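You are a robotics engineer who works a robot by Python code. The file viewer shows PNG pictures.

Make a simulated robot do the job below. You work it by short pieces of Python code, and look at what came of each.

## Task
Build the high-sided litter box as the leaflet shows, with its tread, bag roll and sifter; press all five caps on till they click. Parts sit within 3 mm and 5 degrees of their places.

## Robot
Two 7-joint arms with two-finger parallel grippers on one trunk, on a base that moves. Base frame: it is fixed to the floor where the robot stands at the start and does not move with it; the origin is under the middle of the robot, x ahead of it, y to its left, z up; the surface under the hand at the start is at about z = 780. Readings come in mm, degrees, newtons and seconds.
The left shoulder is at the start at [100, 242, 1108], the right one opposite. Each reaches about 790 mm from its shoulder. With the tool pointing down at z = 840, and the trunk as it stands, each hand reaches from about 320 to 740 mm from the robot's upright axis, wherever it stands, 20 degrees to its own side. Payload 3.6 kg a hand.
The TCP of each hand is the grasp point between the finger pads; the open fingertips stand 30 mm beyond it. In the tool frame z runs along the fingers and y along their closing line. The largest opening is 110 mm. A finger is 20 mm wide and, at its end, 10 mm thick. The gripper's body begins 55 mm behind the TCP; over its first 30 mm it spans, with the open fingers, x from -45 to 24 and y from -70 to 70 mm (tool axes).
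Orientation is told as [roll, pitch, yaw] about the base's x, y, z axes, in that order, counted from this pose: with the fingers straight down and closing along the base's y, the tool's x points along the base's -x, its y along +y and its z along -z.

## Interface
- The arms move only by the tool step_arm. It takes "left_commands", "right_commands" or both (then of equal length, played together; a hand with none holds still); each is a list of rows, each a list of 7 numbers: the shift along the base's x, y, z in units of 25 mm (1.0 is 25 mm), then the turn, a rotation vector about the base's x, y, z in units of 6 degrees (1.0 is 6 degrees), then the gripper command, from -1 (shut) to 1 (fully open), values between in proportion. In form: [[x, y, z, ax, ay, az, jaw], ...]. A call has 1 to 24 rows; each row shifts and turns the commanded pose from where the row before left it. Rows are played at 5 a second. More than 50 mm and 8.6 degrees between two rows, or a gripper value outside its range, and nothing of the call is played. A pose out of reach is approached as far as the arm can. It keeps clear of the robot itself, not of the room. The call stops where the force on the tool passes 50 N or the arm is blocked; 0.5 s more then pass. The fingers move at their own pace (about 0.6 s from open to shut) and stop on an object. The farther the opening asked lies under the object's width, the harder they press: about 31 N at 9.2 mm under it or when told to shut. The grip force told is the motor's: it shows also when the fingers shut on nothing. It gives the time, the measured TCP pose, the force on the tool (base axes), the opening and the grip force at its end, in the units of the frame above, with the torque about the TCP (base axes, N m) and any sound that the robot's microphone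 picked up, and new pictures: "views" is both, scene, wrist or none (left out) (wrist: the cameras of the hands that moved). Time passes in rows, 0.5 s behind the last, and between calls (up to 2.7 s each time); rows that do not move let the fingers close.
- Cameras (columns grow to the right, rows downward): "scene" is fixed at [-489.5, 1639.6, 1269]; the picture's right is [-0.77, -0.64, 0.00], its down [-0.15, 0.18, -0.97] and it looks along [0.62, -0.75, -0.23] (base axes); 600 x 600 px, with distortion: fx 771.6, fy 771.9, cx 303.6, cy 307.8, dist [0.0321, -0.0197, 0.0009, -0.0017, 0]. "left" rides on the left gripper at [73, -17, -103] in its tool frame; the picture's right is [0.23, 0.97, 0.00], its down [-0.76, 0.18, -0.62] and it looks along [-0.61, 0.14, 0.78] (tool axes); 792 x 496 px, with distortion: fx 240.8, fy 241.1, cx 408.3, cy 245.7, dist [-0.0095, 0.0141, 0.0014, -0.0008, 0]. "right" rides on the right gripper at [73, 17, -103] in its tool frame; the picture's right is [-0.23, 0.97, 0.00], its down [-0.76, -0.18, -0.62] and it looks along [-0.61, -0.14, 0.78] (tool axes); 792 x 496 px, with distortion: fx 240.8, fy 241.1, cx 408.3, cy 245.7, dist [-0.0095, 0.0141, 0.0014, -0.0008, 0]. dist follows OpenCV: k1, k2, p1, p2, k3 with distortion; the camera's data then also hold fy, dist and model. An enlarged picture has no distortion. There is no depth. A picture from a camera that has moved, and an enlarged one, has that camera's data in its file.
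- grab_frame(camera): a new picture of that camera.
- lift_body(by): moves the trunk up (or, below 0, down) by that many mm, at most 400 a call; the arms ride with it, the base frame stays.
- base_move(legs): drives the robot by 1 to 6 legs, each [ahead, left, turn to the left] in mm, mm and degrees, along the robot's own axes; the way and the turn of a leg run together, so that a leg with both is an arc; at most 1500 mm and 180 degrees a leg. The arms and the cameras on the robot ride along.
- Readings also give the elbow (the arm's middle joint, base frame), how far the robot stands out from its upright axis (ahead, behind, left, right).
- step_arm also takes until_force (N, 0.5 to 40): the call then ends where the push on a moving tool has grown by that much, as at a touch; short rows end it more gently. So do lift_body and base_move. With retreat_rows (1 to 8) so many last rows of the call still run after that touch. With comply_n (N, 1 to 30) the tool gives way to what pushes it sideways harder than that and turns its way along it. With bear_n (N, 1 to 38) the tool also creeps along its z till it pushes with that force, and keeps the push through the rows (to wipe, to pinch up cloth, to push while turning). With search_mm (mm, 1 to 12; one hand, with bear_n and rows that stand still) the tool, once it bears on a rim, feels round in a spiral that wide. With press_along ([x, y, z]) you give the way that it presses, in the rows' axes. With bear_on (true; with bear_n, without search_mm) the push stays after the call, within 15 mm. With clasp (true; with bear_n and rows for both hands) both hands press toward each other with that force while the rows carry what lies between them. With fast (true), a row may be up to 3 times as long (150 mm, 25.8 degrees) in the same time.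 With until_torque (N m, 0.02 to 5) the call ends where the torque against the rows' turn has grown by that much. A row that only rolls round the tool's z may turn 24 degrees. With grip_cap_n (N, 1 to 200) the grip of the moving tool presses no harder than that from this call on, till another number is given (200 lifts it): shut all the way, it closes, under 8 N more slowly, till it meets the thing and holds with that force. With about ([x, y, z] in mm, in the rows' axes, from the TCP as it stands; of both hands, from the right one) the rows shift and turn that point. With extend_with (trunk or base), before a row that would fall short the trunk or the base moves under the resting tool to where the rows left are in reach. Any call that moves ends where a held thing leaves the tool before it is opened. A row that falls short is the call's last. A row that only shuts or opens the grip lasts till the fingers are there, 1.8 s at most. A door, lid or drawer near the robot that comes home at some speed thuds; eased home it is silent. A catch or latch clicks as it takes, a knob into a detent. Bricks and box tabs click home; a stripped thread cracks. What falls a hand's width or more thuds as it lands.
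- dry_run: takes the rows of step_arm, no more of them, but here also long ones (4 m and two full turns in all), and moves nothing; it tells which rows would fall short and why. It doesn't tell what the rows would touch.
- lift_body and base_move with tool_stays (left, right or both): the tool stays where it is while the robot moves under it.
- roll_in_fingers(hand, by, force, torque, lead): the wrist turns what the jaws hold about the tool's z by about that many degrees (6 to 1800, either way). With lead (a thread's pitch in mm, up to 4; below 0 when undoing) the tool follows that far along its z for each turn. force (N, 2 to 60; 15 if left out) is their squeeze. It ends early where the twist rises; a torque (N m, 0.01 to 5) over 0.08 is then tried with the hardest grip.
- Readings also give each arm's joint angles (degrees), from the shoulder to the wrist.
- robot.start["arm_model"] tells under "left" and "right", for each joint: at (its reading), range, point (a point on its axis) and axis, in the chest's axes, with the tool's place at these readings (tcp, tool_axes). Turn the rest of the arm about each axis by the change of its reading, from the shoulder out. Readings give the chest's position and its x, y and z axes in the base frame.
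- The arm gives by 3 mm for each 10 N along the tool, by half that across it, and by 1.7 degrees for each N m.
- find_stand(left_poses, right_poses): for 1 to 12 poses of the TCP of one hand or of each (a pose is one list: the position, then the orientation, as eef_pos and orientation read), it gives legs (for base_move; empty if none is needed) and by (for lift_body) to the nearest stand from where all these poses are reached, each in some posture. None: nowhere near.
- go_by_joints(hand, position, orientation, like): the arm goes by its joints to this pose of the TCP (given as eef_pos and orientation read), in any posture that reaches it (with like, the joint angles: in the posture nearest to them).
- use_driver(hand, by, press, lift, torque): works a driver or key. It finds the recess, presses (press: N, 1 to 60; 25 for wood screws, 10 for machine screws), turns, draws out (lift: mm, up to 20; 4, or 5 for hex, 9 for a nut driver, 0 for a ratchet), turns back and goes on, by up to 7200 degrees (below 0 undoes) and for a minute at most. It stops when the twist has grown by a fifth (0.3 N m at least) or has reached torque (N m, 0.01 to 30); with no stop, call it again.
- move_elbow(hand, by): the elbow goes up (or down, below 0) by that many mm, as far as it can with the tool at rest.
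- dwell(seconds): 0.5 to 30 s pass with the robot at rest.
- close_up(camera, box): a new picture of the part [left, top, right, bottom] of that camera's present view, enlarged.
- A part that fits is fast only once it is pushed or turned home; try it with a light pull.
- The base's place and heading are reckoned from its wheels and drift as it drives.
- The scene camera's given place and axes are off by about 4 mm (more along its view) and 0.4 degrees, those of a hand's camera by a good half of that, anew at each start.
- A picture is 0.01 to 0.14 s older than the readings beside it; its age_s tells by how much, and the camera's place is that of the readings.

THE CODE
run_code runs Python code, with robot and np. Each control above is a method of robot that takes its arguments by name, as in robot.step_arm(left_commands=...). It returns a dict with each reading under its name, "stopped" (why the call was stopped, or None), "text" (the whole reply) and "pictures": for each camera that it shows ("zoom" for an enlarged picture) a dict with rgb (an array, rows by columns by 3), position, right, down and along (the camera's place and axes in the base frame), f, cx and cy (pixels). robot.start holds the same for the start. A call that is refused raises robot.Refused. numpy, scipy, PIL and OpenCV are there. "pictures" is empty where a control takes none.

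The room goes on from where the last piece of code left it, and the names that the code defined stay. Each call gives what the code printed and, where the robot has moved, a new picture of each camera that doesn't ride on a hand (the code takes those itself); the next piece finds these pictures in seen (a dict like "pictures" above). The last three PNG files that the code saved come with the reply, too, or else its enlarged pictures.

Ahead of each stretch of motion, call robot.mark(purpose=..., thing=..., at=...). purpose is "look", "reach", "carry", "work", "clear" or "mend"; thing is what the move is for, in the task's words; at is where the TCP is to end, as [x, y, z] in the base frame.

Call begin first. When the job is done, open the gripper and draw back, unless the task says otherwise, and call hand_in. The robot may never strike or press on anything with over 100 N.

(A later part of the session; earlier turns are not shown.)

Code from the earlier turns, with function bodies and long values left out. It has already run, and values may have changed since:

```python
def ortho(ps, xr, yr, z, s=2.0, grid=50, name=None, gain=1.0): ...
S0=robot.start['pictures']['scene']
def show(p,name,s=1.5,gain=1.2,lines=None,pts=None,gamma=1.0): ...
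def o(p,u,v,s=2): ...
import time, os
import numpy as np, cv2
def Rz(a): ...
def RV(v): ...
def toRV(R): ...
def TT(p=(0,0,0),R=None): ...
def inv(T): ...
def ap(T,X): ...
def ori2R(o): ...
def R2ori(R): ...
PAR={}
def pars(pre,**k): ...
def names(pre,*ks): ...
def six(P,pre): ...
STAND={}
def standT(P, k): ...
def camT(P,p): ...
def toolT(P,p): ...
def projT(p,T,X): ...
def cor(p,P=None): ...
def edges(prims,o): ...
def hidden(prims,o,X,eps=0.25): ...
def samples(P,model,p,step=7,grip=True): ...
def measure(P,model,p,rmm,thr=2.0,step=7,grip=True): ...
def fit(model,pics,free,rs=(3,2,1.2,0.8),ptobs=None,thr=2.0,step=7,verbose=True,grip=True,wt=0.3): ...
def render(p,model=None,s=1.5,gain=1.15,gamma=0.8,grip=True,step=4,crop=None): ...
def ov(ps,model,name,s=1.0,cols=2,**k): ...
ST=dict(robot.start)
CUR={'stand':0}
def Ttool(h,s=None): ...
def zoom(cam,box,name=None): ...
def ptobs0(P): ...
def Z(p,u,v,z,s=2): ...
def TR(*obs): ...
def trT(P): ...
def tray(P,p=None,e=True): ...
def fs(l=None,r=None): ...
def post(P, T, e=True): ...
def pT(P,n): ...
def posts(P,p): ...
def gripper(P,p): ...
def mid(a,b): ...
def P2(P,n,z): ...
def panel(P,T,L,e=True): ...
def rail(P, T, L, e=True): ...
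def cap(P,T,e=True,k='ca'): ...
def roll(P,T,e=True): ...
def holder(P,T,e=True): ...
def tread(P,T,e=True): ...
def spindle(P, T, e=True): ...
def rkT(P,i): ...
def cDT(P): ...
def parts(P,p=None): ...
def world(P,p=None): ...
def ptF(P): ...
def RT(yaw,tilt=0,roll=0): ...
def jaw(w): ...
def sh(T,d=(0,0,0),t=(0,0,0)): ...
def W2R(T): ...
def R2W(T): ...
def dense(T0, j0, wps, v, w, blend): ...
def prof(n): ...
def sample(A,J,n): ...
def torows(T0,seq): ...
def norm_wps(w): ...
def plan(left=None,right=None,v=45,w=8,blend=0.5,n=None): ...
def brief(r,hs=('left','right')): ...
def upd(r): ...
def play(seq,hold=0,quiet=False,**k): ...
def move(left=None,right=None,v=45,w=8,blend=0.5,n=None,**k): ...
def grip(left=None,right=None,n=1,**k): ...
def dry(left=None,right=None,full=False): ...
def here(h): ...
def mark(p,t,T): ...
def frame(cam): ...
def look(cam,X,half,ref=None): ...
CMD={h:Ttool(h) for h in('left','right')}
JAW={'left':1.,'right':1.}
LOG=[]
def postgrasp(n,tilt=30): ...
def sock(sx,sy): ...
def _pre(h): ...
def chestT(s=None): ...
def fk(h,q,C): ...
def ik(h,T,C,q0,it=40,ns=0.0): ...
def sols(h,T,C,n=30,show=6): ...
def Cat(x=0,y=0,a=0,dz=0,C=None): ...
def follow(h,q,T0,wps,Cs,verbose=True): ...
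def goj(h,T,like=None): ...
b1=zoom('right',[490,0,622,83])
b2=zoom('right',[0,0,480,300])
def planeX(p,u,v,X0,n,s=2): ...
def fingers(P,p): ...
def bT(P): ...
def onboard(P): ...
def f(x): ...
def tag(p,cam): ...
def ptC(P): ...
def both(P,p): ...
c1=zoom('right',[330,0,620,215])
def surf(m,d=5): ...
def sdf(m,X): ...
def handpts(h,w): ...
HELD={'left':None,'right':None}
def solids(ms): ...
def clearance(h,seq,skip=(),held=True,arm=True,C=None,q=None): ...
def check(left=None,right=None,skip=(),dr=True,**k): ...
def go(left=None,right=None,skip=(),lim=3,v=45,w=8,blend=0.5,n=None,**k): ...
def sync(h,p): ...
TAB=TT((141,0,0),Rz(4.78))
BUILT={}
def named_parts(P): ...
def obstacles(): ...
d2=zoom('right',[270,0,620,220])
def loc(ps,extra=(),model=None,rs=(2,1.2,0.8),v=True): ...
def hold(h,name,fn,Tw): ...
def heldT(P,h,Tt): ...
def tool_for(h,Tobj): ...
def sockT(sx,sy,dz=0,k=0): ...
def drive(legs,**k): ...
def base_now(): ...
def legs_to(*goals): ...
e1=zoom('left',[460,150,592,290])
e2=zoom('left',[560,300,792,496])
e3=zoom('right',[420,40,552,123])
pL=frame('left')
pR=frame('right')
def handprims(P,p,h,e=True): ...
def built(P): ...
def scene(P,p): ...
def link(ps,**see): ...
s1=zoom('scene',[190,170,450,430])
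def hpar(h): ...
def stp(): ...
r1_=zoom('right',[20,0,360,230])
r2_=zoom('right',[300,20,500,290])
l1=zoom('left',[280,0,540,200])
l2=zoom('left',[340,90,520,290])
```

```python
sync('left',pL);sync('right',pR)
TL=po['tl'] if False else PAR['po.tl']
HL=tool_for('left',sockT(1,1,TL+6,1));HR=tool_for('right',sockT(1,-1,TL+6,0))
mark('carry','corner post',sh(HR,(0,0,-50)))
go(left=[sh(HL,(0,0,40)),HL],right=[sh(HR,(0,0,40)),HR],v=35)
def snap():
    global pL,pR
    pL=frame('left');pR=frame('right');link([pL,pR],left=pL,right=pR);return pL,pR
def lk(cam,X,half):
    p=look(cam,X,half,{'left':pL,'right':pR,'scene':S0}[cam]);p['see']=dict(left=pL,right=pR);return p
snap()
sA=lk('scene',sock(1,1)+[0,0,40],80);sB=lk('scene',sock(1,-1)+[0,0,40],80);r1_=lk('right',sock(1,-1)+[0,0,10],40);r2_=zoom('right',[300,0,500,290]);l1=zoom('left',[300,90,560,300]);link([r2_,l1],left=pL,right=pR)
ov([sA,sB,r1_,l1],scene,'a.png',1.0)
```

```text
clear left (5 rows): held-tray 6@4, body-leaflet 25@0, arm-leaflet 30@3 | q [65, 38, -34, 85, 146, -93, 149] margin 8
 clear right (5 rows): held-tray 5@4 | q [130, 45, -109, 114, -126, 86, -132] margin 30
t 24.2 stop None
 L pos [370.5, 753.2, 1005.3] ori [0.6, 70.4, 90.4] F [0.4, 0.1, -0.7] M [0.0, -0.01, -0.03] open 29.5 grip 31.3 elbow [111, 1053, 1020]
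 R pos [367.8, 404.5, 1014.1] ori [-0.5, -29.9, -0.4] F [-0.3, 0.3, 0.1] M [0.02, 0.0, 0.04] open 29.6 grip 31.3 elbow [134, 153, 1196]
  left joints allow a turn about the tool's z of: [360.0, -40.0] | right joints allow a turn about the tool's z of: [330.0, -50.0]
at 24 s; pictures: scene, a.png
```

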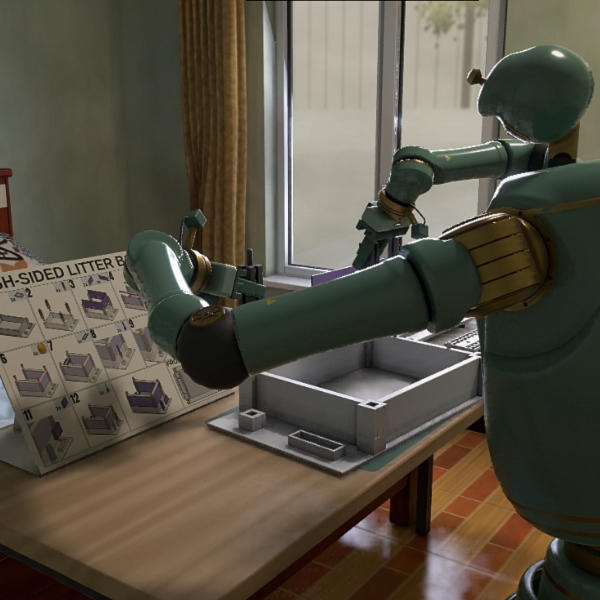

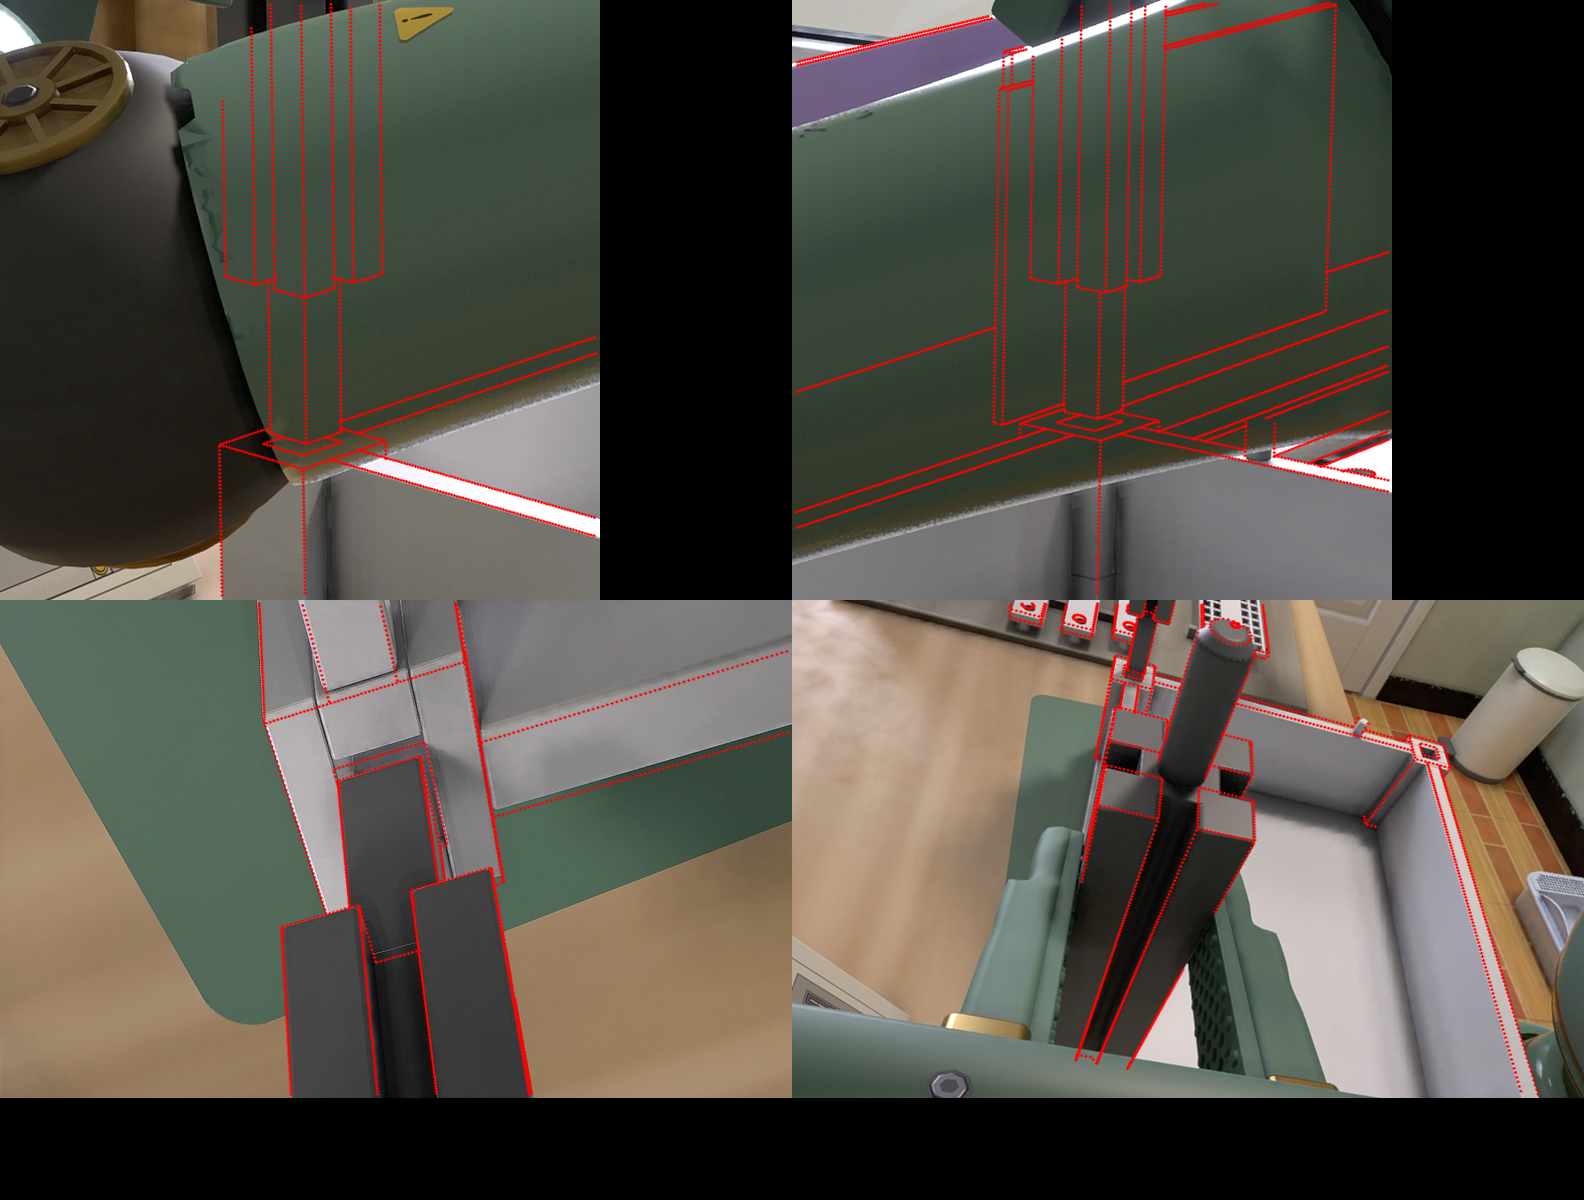

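```python
l2=lk('left',sock(1,-1)+[0,0,30],50);l3=lk('left',sock(-1,-1)+[30,0,0],70);r3_=zoom('right',[0,0,380,240]);r4_=zoom('right',[380,0,792,150]);link([r3_,r4_],left=pL,right=pR)
PS=[r1_,r2_,r3_,r4_,l1,l2,l3]
loc(PS,stp()+hpar('left')+hpar('right'),scene,rs=(2,1.2,0.8,0.5))
def rel(h,Tt,pt=(0,0,0)):
    T=heldT(PAR,h,here(h));D=inv(Tt)@T
    print(h,'point off',ap(D,pt).round(2),'rot',toRV(D[:3,:3]).round(2))
rel('right',sockT(1,-1),(0,0,-TL));rel('left',sockT(1,1,0,1),(0,0,-TL))
ov([r1_,l2,r4_,l1],scene,'a.png',1.0)
```

```text
k11.x 0.89(0.28), k11.y -0.30(0.47), k11.z -0.65(0.42), k11.rx 0.06(0.06), k11.ry 0.18(0.03), k11.rz -0.04(0.03), k12.x -0.21(0.42), k12.y -0.29(0.44), k12.z -0.96(0.30), k12.rx -0.05(0.04), k12.ry -0.18(0.05), k12.rz 0.06(0.06), st1.x 0.79(0.45), st1.y 9.69(0.77), st1.a -0.21(0.06), hleft.x 0.46(0.13), hleft.y 0.17(0.14), hleft.z 0.28(0.45), hleft.rx 0.42(0.33), hleft.ry -0.35(0.48), hleft.rz 0.23(0.16), hright.x -0.39(0.21), hright.y -0.18(0.08), hright.z -0.42(0.26), hright.rx -0.08(0.10), hright.ry 0.17(0.12), hright.rz 0.22(0.16)
  med|res| mm: ['0.11/577/585', '0.19/972/1017', '0.20/1061/1126', '0.13/379/385', '0.24/693/761', '0.17/1109/1289', '0.08/286/336']
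right point off [-0.25 -0.08  4.58] rot [-0.22  0.1  -0.  ]
left point off [1.18 0.45 4.81] rot [-0.18  0.16  1.01]
at 24 s; pictures: a.png
```

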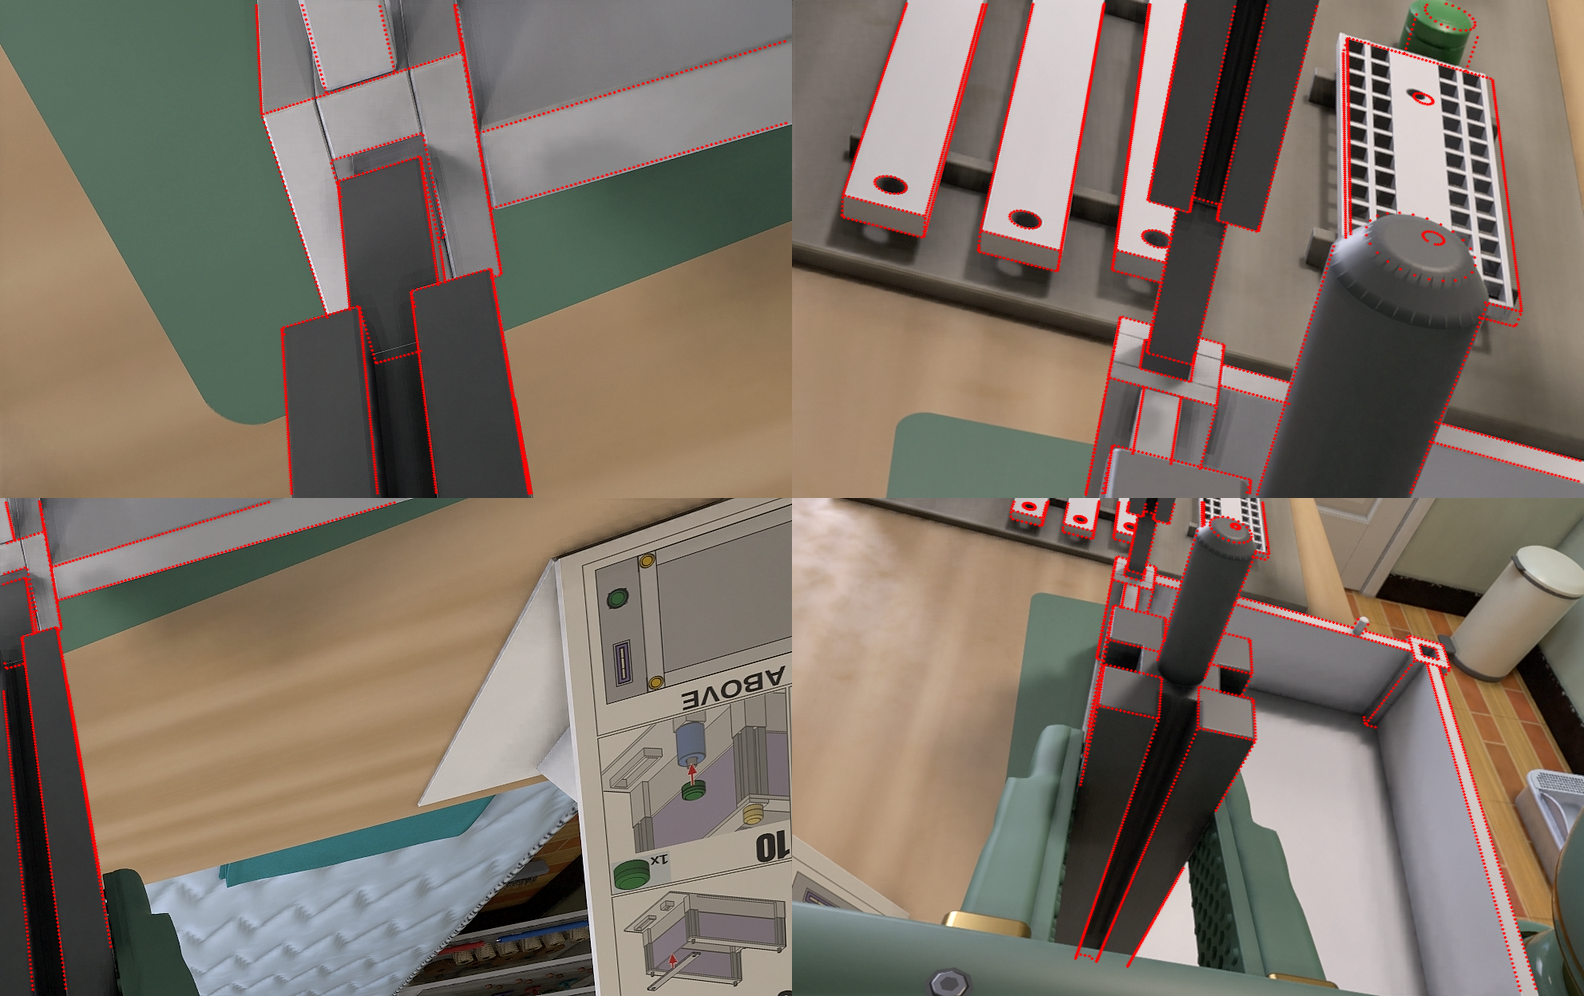

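```python
G=tool_for('right',sockT(1,-1,0,0))
mark('carry','corner post',G)
r=move(right=[sh(G,(0,0,TL+2)),sh(G,(0,0,-3))],v=6,blend=0.3,until_force=6)
print(G[:3,3],here('right')[:3,3])
```

```text
(right off its aim by 2.9 mm 0.0 deg; aim reset)
t 27.2 stop stopped in row 10 (right hand): the force on the tool changed by as much as was asked; the commanded pose now lies on the row's line, as far along as the tool got
 R pos [366.5, 403.9, 965.8] ori [-0.2, -30.2, -0.5] F [-1.0, -0.9, -1.1] M [-0.01, 0.01, 0.02] open 29.6 grip 31.3 elbow [138, 150, 1173]
  right joints allow a turn about the tool's z of: [320.0, -60.0] | stopped in row 10 (right hand): the force on the tool changed by as much as was asked; the commanded pose now lies on the row's line, as far along as the tool got
[367.2  410.81 966.02] [366.59 411.52 965.8 ]
at 27 s; pictures: scene
```

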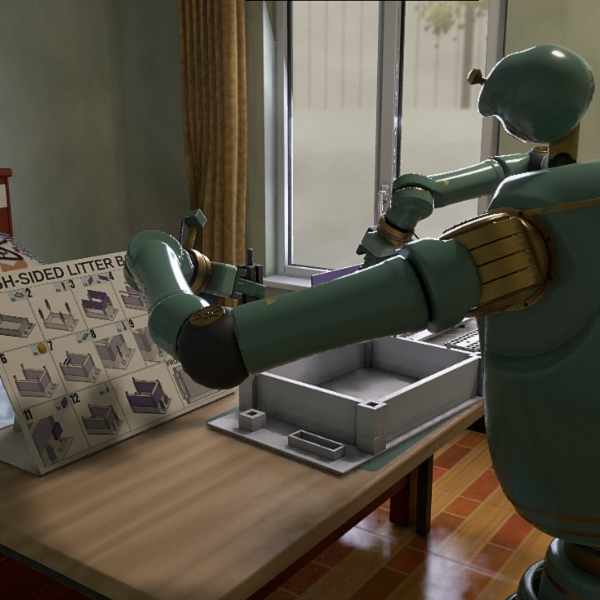

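```python
def addpost(n,sx,sy):
    pars(n,x=(0,0.4),y=(0,0.4),z=(0,0.3),rx=(0,0.7),ry=(0,0.7),rz=(0,1.5))
    BUILT[n]=lambda P:post(P,trT(P)@TT((sx*P['tr.B']/2,sy*P['tr.A']/2,P['tr.H']))@six(P,n))
def release(h): HELD[h]=None
release('right');addpost('S1',1,-1)
R_=here('right');E=TT((275,425,1075),RT(35,25))
mark('clear','corner post',E)
grip(right=56,n=1,quiet=True)
go(right=[(sh(R_,t=(0,0,-85)),60),(E,60)],skip=('S1',))
snap()
r1_=lk('right',sock(1,1)+[0,0,25],55);r2_=lk('right',sock(1,1)+[0,0,70],120);r3_=lk('right',sock(1,-1)+[0,0,70],110);l1=zoom('left',[300,90,560,300]);l2=lk('left',sock(1,-1)+[0,0,30],70);link([l1],left=pL,right=pR)
PS=[r1_,r2_,r3_,pR,l1,l2]
loc(PS,hpar('left')+names('S1'),scene,rs=(2.5,1.5,0.8,0.5))
rel('left',sockT(1,1,0,1),(0,0,-TL))
ov([r1_,r2_,r3_,l2],scene,'a.png',1.0)
```

```text
clear right (8 rows):  | q [150, 53, -116, 124, -95, 76, -169] margin 3
t 29.7 stop None
 R pos [276.0, 416.9, 1077.7] ori [0.1, -25.1, 35.2] F [0.3, -0.2, -0.5] M [0.01, -0.03, -0.02] open 60.0 grip 0.0 elbow [87, 113, 1208]
  right joints allow a turn about the tool's z of: [360.0, 0.0]
  k13.x 0.81(0.24), k13.y -0.34(0.18), k13.z -0.97(0.29), k13.rx 0.03(0.02), k13.ry 0.17(0.03), k13.rz -0.03(0.03), k14.x 0.64(0.27), k14.y -0.38(0.21), k14.z -0.11(0.13), k14.rx 0.02(0.03), k14.ry 0.01(0.05), k14.rz 0.09(0.02), hleft.x 0.37(0.12), hleft.y 0.20(0.10), hleft.z 0.47(0.32), hleft.rx 0.36(0.22), hleft.ry 0.02(0.27), hleft.rz 0.13(0.11), S1.x 0.29(0.12), S1.y -0.08(0.16), S1.z 0.09(0.22), S1.rx -0.15(0.10), S1.ry -0.01(0.11), S1.rz 0.06(0.22)
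  med|res| mm: ['0.13/500/508', '0.16/350/399', '0.16/679/733', '0.32/633/664', '0.18/692/768', '0.16/1137/1309']
left point off [0.74 0.8  4.95] rot [-0.07  0.48  0.96]
at 30 s; pictures: scene, a.png
```

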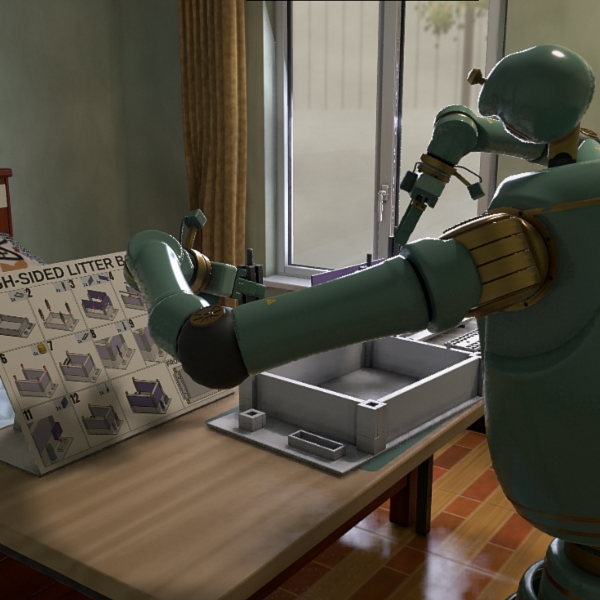

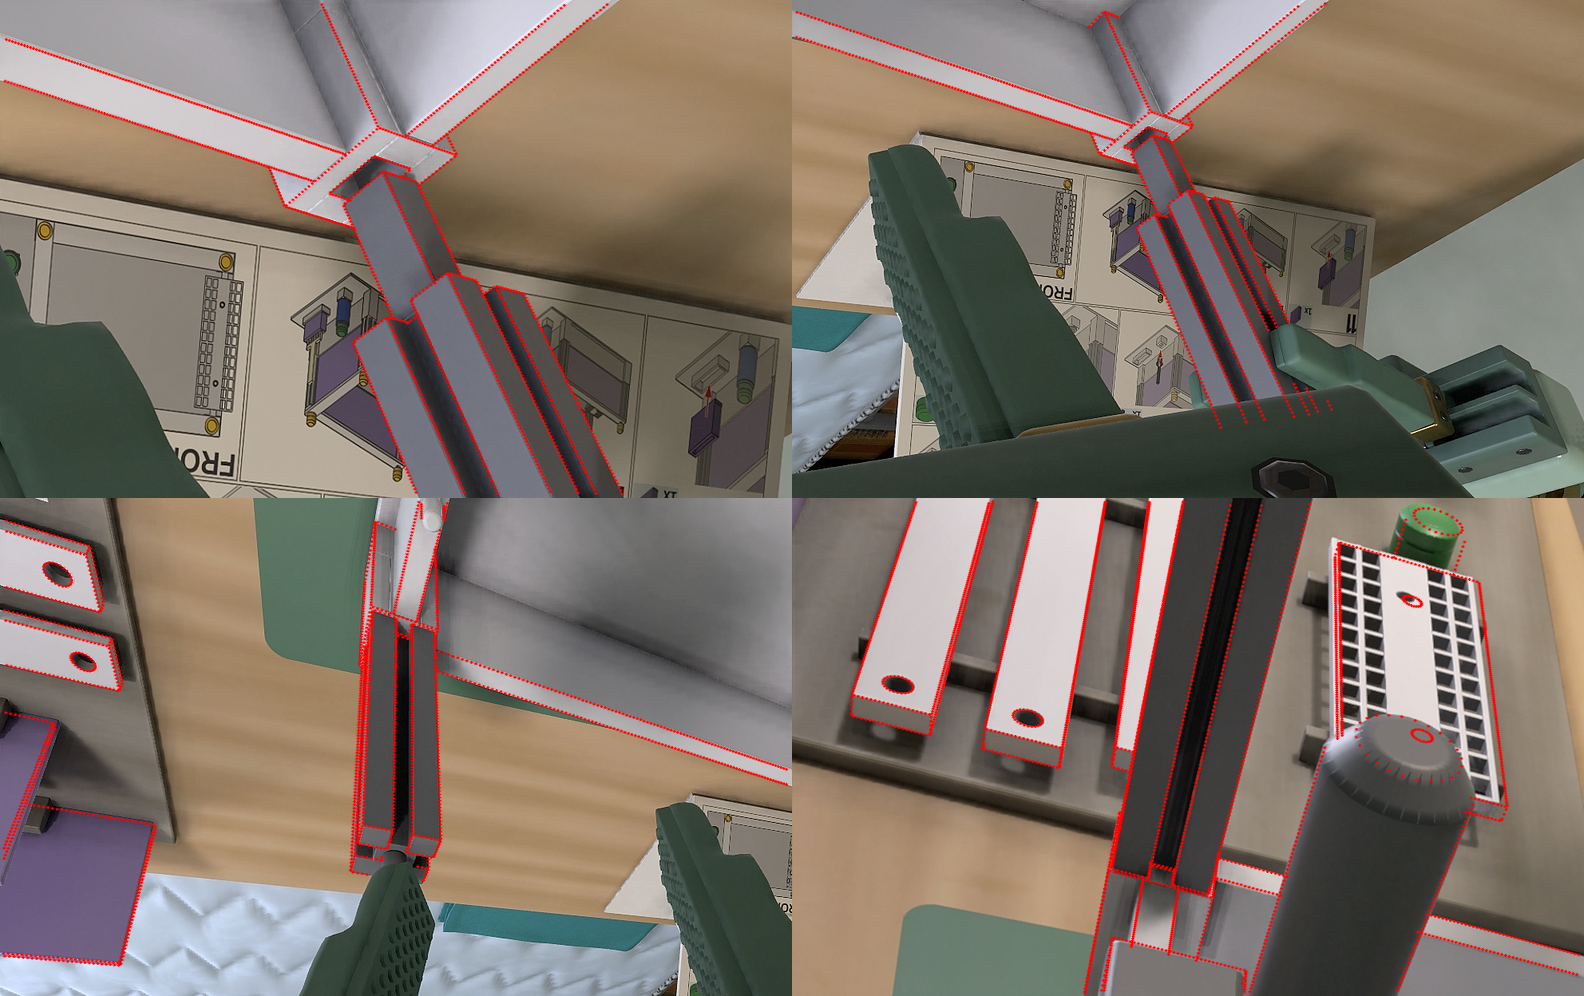

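```python
G=tool_for('left',sockT(1,1,0,1))
mark('carry','corner post',G)
def insert(h,G,pre,over=3,f=6,v=6,dirn=(0,0,1)):
    d=np.array(dirn,float);T0=CMD[h];A=W2R(sh(G,d*pre));Bq=W2R(sh(G,-d*over))
    n=int(np.ceil((pre+over)/v));seq=[(A,JAW[h]),(sh(A,-d*1.0),JAW[h])]+[(sh(A,(Bq[:3,3]-A[:3,3])*k/n),JAW[h]) for k in range(1,n+1)]
    r=play({h:seq},until_force=f);print(' left to go',((here(h)[:3,3]-G[:3,3])).round(1));return r
r=insert('left',G,TL+3.5)
```

```text
(left off its aim by 3.3 mm 0.5 deg; aim reset)
t 32.8 stop stopped in row 11 (left hand): the force on the tool changed by as much as was asked; the commanded pose now lies on the row's line, as far along as the tool got
 L pos [371.6, 751.4, 956.2] ori [0.5, 69.5, 89.3] F [-0.1, 1.6, -0.9] M [0.05, 0.0, 0.01] open 29.5 grip 30.9 elbow [108, 1042, 990]
  left joints allow a turn about the tool's z of: [360.0, -50.0] | stopped in row 11 (left hand): the force on the tool changed by as much as was asked; the commanded pose now lies on the row's line, as far along as the tool got
 left to go [-0.6 -1.8 -0.3]
at 33 s; pictures: scene
```

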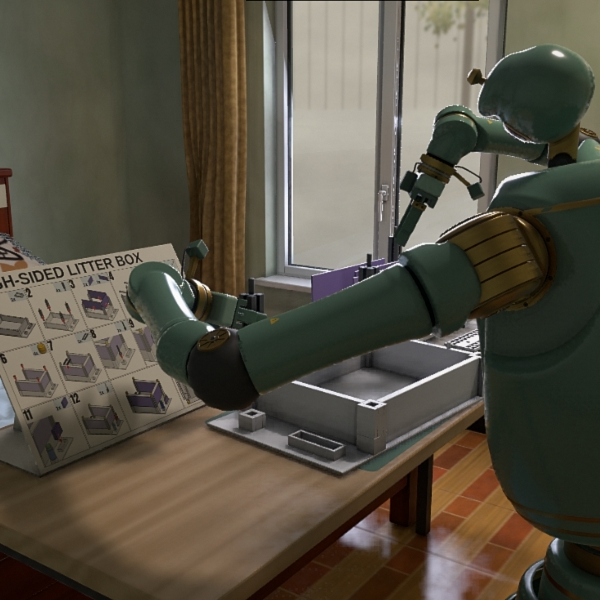

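```python
release('left');addpost('S2',1,1)
L_=here('left');E=TT((300,800,1130),RT(-60,45,120))
print('red corner',TR(o(c1,82,92,1),o(d2,62,97,1)))
print('bed post',TR(o(b1,645,331,1.5),o(e3,415,161,1)),TR(o(b1,594,347,1.5),o(e3,389,170,1)))
for z in (555,565,575): print(z,[Z(e3,*q,z,1) for q in ((367,262),(395,251),(360,183),(392,170),(347,187),(415,160))])
for q in ([800,-10,565],):
    pass
Bt=lambda u,v:ap(TAB,(u,v,0))[:2]
print(Bt(850,-830),Bt(-250,-830))
```

```text
red corner (array([ 678.5, -328.5,  834.8]), [0.2, 0.2])
bed post (array([905. ,  33.3, 551.6]), [0.5, 0.5]) (array([905. ,  22.2, 552.7]), [0.6, 0.6])
555 [array([941.4,  14.5, 555. ]), array([940. ,  26.8, 555. ]), array([904.4,   9.3, 555. ]), array([902.9,  22.6, 555. ]), array([904.5,   3.9, 555. ]), array([901.5,  32.1, 555. ])]
565 [array([933.5,  11.9, 565. ]), array([932.1,  23.9, 565. ]), array([897.1,   6.7, 565. ]), array([895.6,  19.8, 565. ]), array([897.2,   1.4, 565. ]), array([894.3,  29.1, 565. ])]
575 [array([925.6,   9.2, 575. ]), array([924.3,  21. , 575. ]), array([889.8,   4.2, 575. ]), array([888.4,  17. , 575. ]), array([889.9,  -1.1, 575. ]), array([887. ,  26.2, 575. ])]
[1057.21 -756.28] [ -38.97 -847.95]
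at 33 s; pictures: none, as the robot has not moved
```

```python
g1=zoom('scene',[330,430,480,580]);show(g1,'a.png',1.2,1.6,gamma=0.6)
Ti=inv(TAB)
print([ap(Ti,Z(S0,*q,0,1)).round() for q in ((390,520),(405,527),(412,524),(416,531),(426,535),(431,532))])
print([(z,ap(Ti,Z(b2,1015,132,z)).round(),ap(Ti,Z(b2,1052,124,z)).round()) for z in (450,550,650,720)])
Gb=TT((808,5,556),RT(8,0))
for yaw in (8,188):
  for (u,v) in ((850,-830),(700,-830)):
    Bw=TAB@TT((u,v,0),Rz(90)); Tn_=base_now()@inv(Bw)@TT(Gb[:3,3],RT(yaw,0));Tn_=W2R(Tn_)
    print(yaw,u,v,'right',fs(r=[[*Tn_[:3,3],*R2ori(Tn_[:3,:3])]]).replace('\n',' '),'| left',fs(l=[[*Tn_[:3,3],*R2ori(Tn_[:3,:3])]]).replace('\n',' '))
```

```text
[array([ 594., -358.,    0.]), array([ 533., -346.,    0.]), array([ 524., -376.,    0.]), array([ 493., -344.,    0.]), array([ 456., -341.,    0.]), array([ 452., -367.,    0.])]
[(450, array([ 676., -507.,  450.]), array([ 679., -482.,  450.])), (550, array([ 632., -476.,  550.]), array([ 634., -455.,  550.])), (650, array([ 587., -445.,  650.]), array([ 589., -428.,  650.])), (720, array([ 555., -423.,  720.]), array([ 557., -409.,  720.]))]
8 850 -830 right legs: [[0.0, 75.0, 0.0], [0.0, 0.0, 60.0]] by: -200.0 | left legs: [[0.0, 150.0, 0.0], [0.0, 0.0, -60.0]] by: -200.0
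8 700 -830 right legs: [[0.0, 0.0, 60.0]] by: -200.0 | left legs: [[0.0, 0.0, -60.0]] by: -200.0
188 850 -830 right legs: [[0.0, 75.0, 0.0], [0.0, 0.0, 60.0]] by: -200.0 | left legs: [[0.0, 150.0, 0.0], [0.0, 0.0, -60.0]] by: -200.0
188 700 -830 right legs: [[0.0, 0.0, 60.0]] by: -200.0 | left legs: [[0.0, 0.0, -60.0]] by: -200.0
at 33 s; pictures: scene, a.png
```

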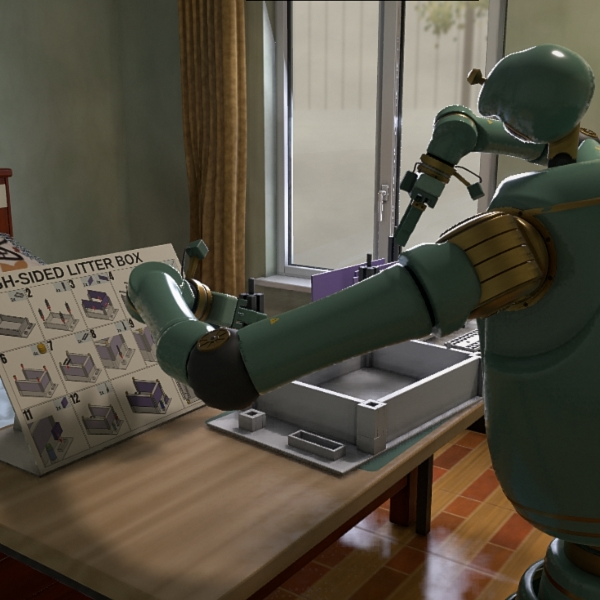

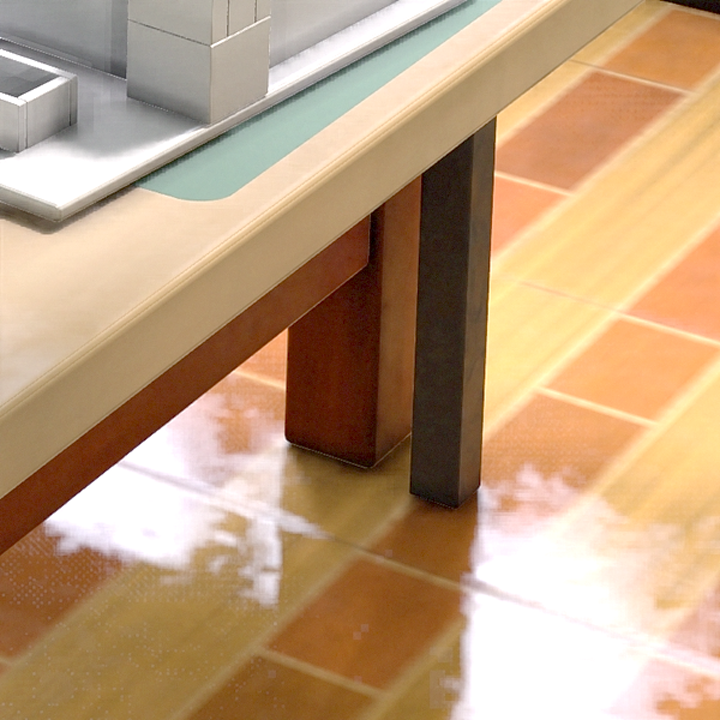

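```python
Bn=base_now()
EL=Bn@TT((470,220,1150),RT(-15,25));ER=Bn@TT((460,-150,1150),RT(-70,0))
mark('clear','corner post',EL)
grip(left=56,n=1,quiet=True)
go(left=[(sh(L_,t=(0,0,-65)),60),sh(L_,(-10,70,130)),(EL,60)],right=[(ER,60)],skip=('S2',),lim=5)
print(ST['stands out'],ST['left_joint angles'],ST['right_joint angles'])
snap();sA=lk('scene',sock(1,1)+[0,0,60],110);sB=lk('scene',sock(1,-1)+[0,0,60],110)
ov([sA,sB],scene,'a.png',1.0)
```

```text
clear left (22 rows): body-leaflet 21@1, arm-leaflet 24@1, finger-leaflet 47@1 | q [133, 55, -83, 117, 139, -115, 87] margin 0
 clear right (22 rows):  | q [141, 33, -97, 96, -101, 124, -90] margin 5
 dry: left hand would fall short: row 10, 12 (row 10: joint 5 at its end (1 is at the shoulder); short by 7.0 mm and 8.0 degrees; another posture of the arm reaches the last pose; with extend_with the robot looks for a place from which the rows are in reach)
Traceback (most recent call last):
  File "code47", line 6, in <module>
    go(left=[(sh(L_,t=(0,0,-65)),60),sh(L_,(-10,70,130)),(EL,60)],right=[(ER,60)],skip=('S2',),lim=5)
    ~~^^^^^^^^^^^^^^^^^^^^^^^^^^^^^^^^^^^^^^^^^^^^^^^^^^^^^^^^^^^^^^^^^^^^^^^^^^^^^^^^^^^^^^^^^^^^^^^
RuntimeError: path not clear / not in reach
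at 33 s; pictures: scene
```

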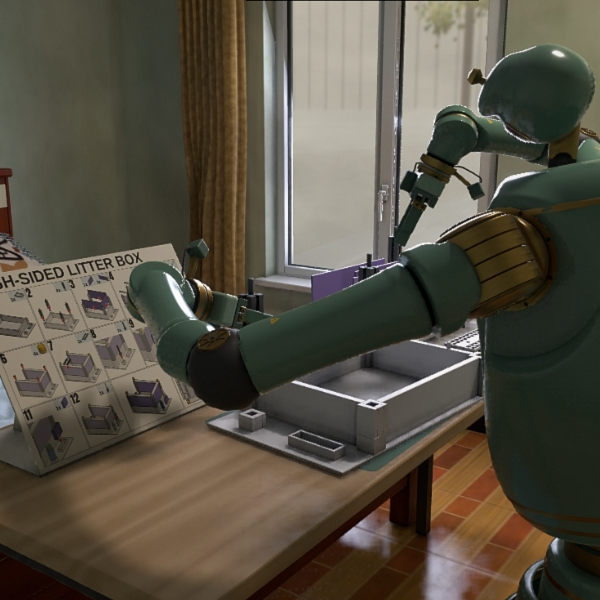

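```python
def between(A,B_,f,pos=None):
    return TT(A[:3,3]+(B_[:3,3]-A[:3,3])*f if pos is None else pos,RV(f*toRV(B_[:3,:3]@A[:3,:3].T))@A[:3,:3])
W1=sh(L_,t=(0,0,-62))
go(left=[(W1,60),between(W1,EL,0.45,W1[:3,3]+[-50,15,75]),(EL,60)],right=[(ER,60)],lim=5)
print(ST['stands out'],ST['left_joint angles'],ST['right_joint angles'])
snap();sA=lk('scene',sock(1,1)+[0,0,60],110);sB=lk('scene',sock(1,-1)+[0,0,60],110)
ov([sA,sB],scene,'a.png',1.0)
```

```text
clear left (19 rows): finger-S2 13@0, body-leaflet 19@2, arm-leaflet 22@2, finger-leaflet 47@1, body-S2 60@0 | q [132, 55, -81, 117, 140, -116, 88] margin 8
 clear right (19 rows):  | q [141, 33, -97, 96, -101, 125, -90] margin 6
t 37.7 stop None
 L pos [274.2, 820.0, 1151.5] ori [-0.2, -24.5, -13.9] F [-0.7, 0.6, 0.3] M [-0.01, -0.01, 0.0] open 59.5 grip 0.1 elbow [108, 1067, 1170]
 R pos [272.9, 450.5, 1150.4] ori [-0.1, -0.2, -68.7] F [-0.7, -0.3, 0.3] M [0.01, 0.0, 0.01] open 60.0 grip 0.1 elbow [130, 207, 1275]
  left joints allow a turn about the tool's z of: [290.0, -100.0] | right joints allow a turn about the tool's z of: [280.0, -80.0]
[527.0, 312.0, 543.0, 456.0] [115.8, 51.3, -60.5, 116.3, 146.1, -134.9, 101.7] [140.9, 33.3, -97.0, 96.4, -101.1, 125.3, -90.5]
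at 38 s; pictures: scene, a.png
```

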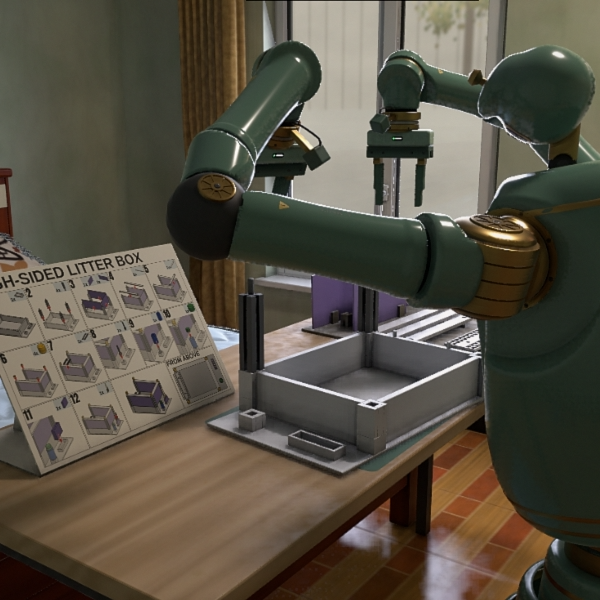

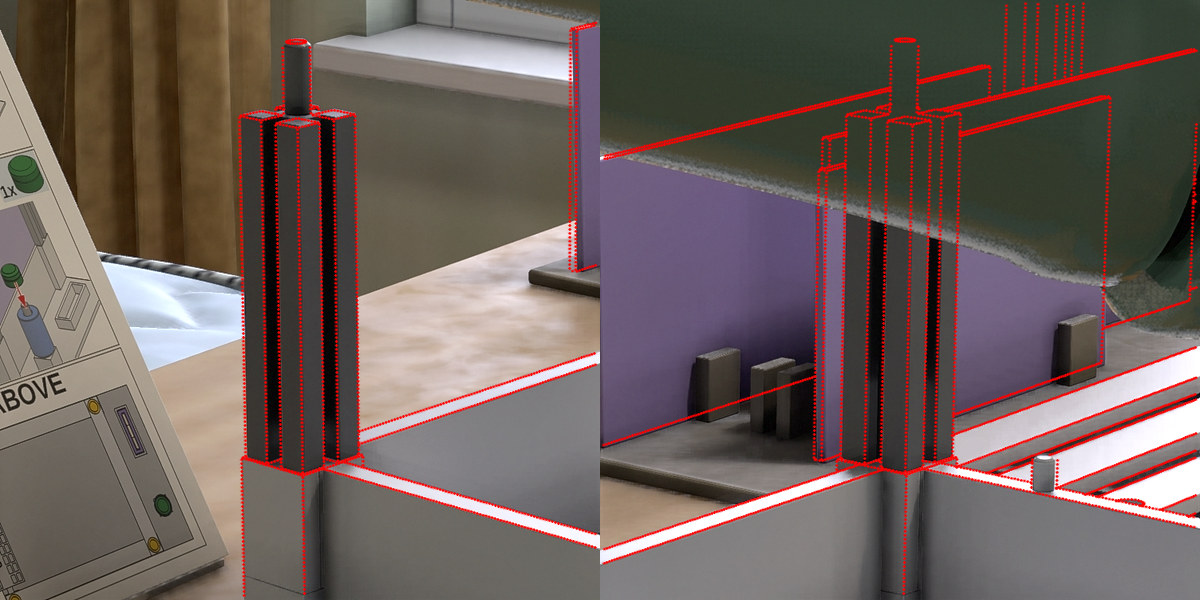

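```python
def arcs(*goals):
    out=[]
    for ax,ay,a in legs_to(*goals):
        t=np.radians(a)
        if abs(a)>1e-3:
            v=Rz(-a/2)[:2,:2]@[ax,ay]*(t/2)/np.sin(t/2);ax,ay=v
        out.append([ax,ay,a])
    return out
robot.mark(purpose='mend',thing='fallen corner post',at=[850,10,560])
lg=arcs((-230,-130,47));print(lg)
drive(lg);print(base_now()[:3,3])
```

```text
[[np.float64(-342.8333573562277), np.float64(-669.8108990407618), np.float64(46.11343042717177)]]
t 42.8 stop None
 L pos [-85.9, 366.5, 1152.0] ori [-0.2, -24.4, 33.3] F [0.3, 0.1, 0.0] M [-0.01, -0.01, -0.01] open 59.5 grip 0.1 elbow [-379, 410, 1170]
 R pos [184.4, 113.8, 1151.2] ori [0.0, -0.2, -21.5] F [-1.0, -0.2, -1.3] M [0.01, -0.02, 0.01] open 60.0 grip 0.1 elbow [268, -155, 1276]
  cut short: leg 1
 base [-241.4, -132.3, 48.0] stands out [526.0, 303.0, 543.0, 456.0]
[-243.31 -122.41    0.  ]
at 43 s; pictures: scene
```

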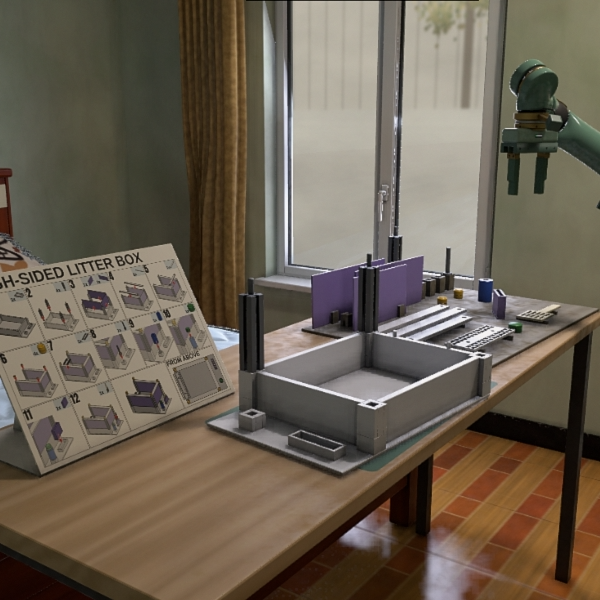

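```python
print(LOG[-1][-200:])
h1=zoom('scene',[480,275,580,375]);h2=zoom('scene',[440,290,540,390])
print('leg',[ap(Ti,Z(S0,*q,0,1)).round() for q in ((555,579),(567,583),(572,580))])
print('sifter',[Z(e1,*q,803,1.6) for q in ((450,288),(577,310),(607,443),(466,420),(457,146),(497,149),(486,291),(533,299))])
snap();fit(scene,[pR],stp(),rs=(12,8,5,3),step=9)
ov([h1,pR],scene,'a.png',1.2)
```

```text
2.3, 48.0]
stands out: [526.0, 303.0, 543.0, 456.0]
chest position: [-182.6, -72.7, 1111.3]
chest axes: [[0.6538, 0.7225, -0.2248], [-0.7415, 0.671, 0.0001], [0.1509, 0.1666, 0.9744]]
cut short: leg 1
leg [array([  50., -337.,    0.]), array([  16., -337.,    0.]), array([   9., -360.,    0.])]
sifter [array([ 295.7, -191.5,  803. ]), array([ 231.4, -193.8,  803. ]), array([ 231.6, -117.3,  803. ]), array([ 298.6, -115.5,  803. ]), array([ 278.6, -289.7,  803. ]), array([ 256.3, -294. ,  803. ]), array([ 277.4, -194.2,  803. ]), array([ 253.6, -195.2,  803. ])]
  st2.x 2.57(0.50), st2.y -2.01(0.92), st2.a 0.26(0.07)
  med|res| mm: ['1.24/415/602']
at 43 s; pictures: a.png
```

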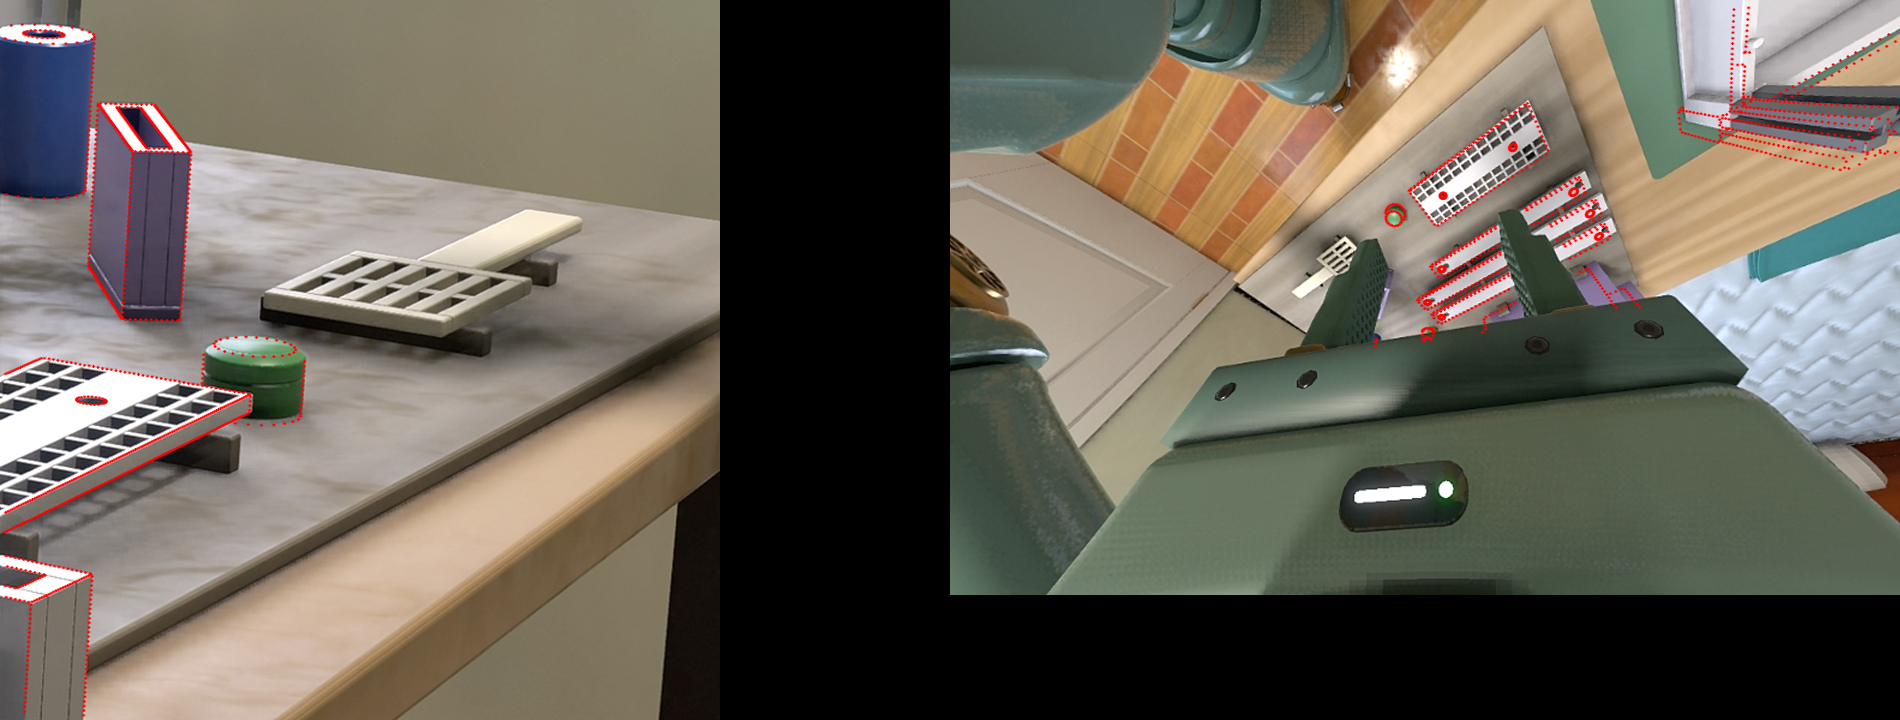

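```python
def coarse(ps,rng=30,ra=3,model=None):
    model=model or (lambda P,p:parts(P,p)+tray(P,p)+built(P));k=CUR['stand'];D=[]
    for p in ps:
        T=camT(PAR,p);idx,t,uv,tg,sc=samples(PAR,model,p,5)
        if len(idx)<10: continue
        S,_=edges(model(PAR,p),T[:3,3]);X=S[idx,0]+t[:,None]*(S[idx,1]-S[idx,0]);n=np.stack([-tg[:,1],tg[:,0]],1)
        g=cv2.GaussianBlur((255*(p['rgb']/255.)**0.7).astype(np.float32),(0,0),0.8);gx=cv2.Sobel(g,cv2.CV_32F,1,0)/8;gy=cv2.Sobel(g,cv2.CV_32F,0,1)/8
        maps=[]
        for a in np.arange(8)*np.pi/8:
            m=np.linalg.norm(gx*np.cos(a)+gy*np.sin(a),axis=2)-np.linalg.norm(-gx*np.sin(a)+gy*np.cos(a),axis=2)
            maps.append(cv2.GaussianBlur(cv2.dilate(np.clip(m,0,15).astype(np.float32),np.ones((2,2))),(0,0),1.0))
        ob=np.round(np.arctan2(n[:,1],n[:,0])/(np.pi/8)).astype(int)%8;sel=np.random.RandomState(0).permutation(len(X))[:500]
        D.append((p,X[sel],ob[sel],np.array(maps),T))
    c=D[0][1].mean(0)*[1,1,0];best=(0,0,0)
    def score(dx,dy,da):
        M=TT(c+[dx,dy,0],Rz(da))@TT(-c);s=0
        for p,X,ob,mp,T in D:
            uv=np.round(projT(p,M@T,X)).astype(int);H,W=mp.shape[1:];ok=(uv[:,0]>=0)&(uv[:,0]<W)&(uv[:,1]>=0)&(uv[:,1]<H);s+=mp[ob[ok],uv[ok,1],uv[ok,0]].sum()/len(X)
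        return s
    for R_,A_,sx,sa in((rng,ra,3,0.6),(3,0.6,1,0.2)):
        c_=[(score(best[0]+dx,best[1]+dy,best[2]+da),best[0]+dx,best[1]+dy,best[2]+da) for dx in np.arange(-R_,R_+.1,sx) for dy in np.arange(-R_,R_+.1,sx) for da in np.arange(-A_,A_+.01,sa)]
        m=max(c_);best=m[1:];print(' coarse',np.round(m,2),'median',round(np.median([x[0] for x in c_]),2))
    M=TT(c+[best[0],best[1],0],Rz(best[2]))@TT(-c)@standT(PAR,k);c0=np.array([*STAND[k],0.]);d=ap(M,c0)-c0
    pars('st%d'%k,x=(d[0],10),y=(d[1],10),a=(np.degrees(np.arctan2(M[1,0],M[0,0])),1.5))
t0=time.time();coarse([pR],40,4.2);print(time.time()-t0)
fit(scene,[pR,pL],stp(),rs=(3,2),step=9);print(base_now()[:3,3])
ov([pL,pR],scene,'a.png',1.0)
```

```text
coarse [ 11.68   2.   -10.    -1.2 ] median 5.07
 coarse [11.99  3.   -9.   -1.4 ] median 10.17
3.977203607559204
  st2.x -1.52(0.39), st2.y 2.63(0.65), st2.a -1.06(0.05)
  med|res| mm: ['1.22/538/602', '1.39/597/666']
[-242.92 -129.67    0.  ]
at 43 s; pictures: a.png
```

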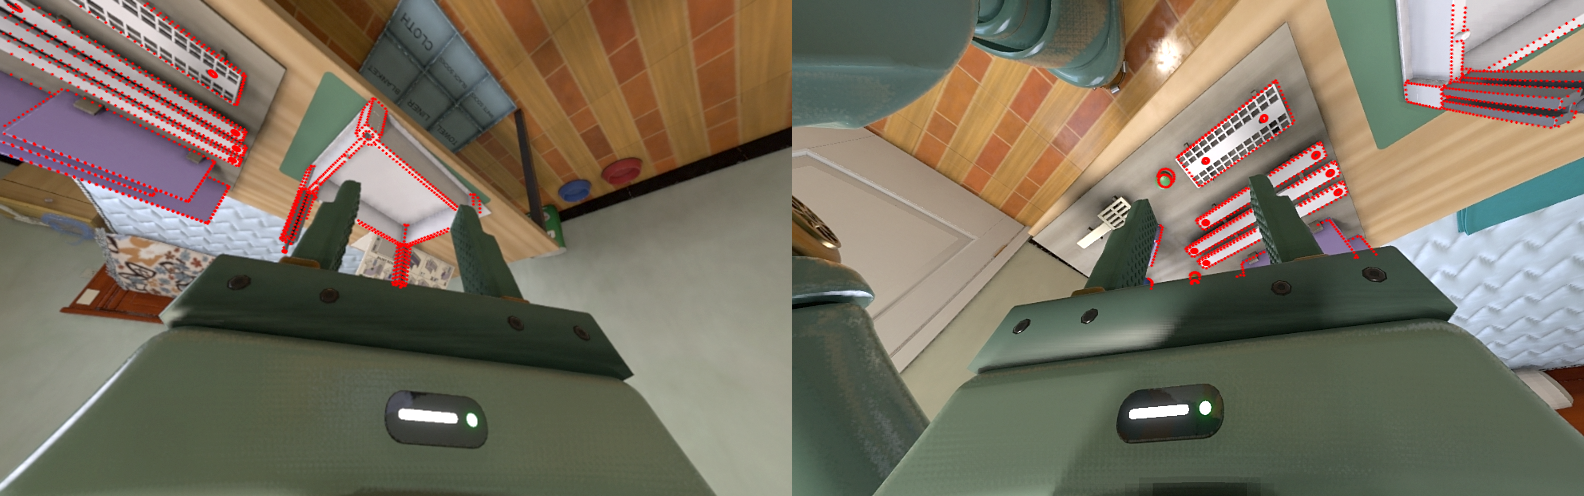

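```python
ortho([cor(pR),cor(pL)],(-900,900),(-1500,2400),0,s=0.4,grid=200,name='a.png',gain=1.5);
print('mat',[Z(pL,*q,0,1) for q in ((516,112),(466,155),(366,60))],'leg',Z(pL,518,108,0,1))
```

```text
mat [array([  91.9, 1136.3,    0. ]), array([ 434.3, 1202.7,    0. ]), array([468.7, 469.3,   0. ])] leg [  75.8 1122.8    0. ]
at 43 s; pictures: a.png
```

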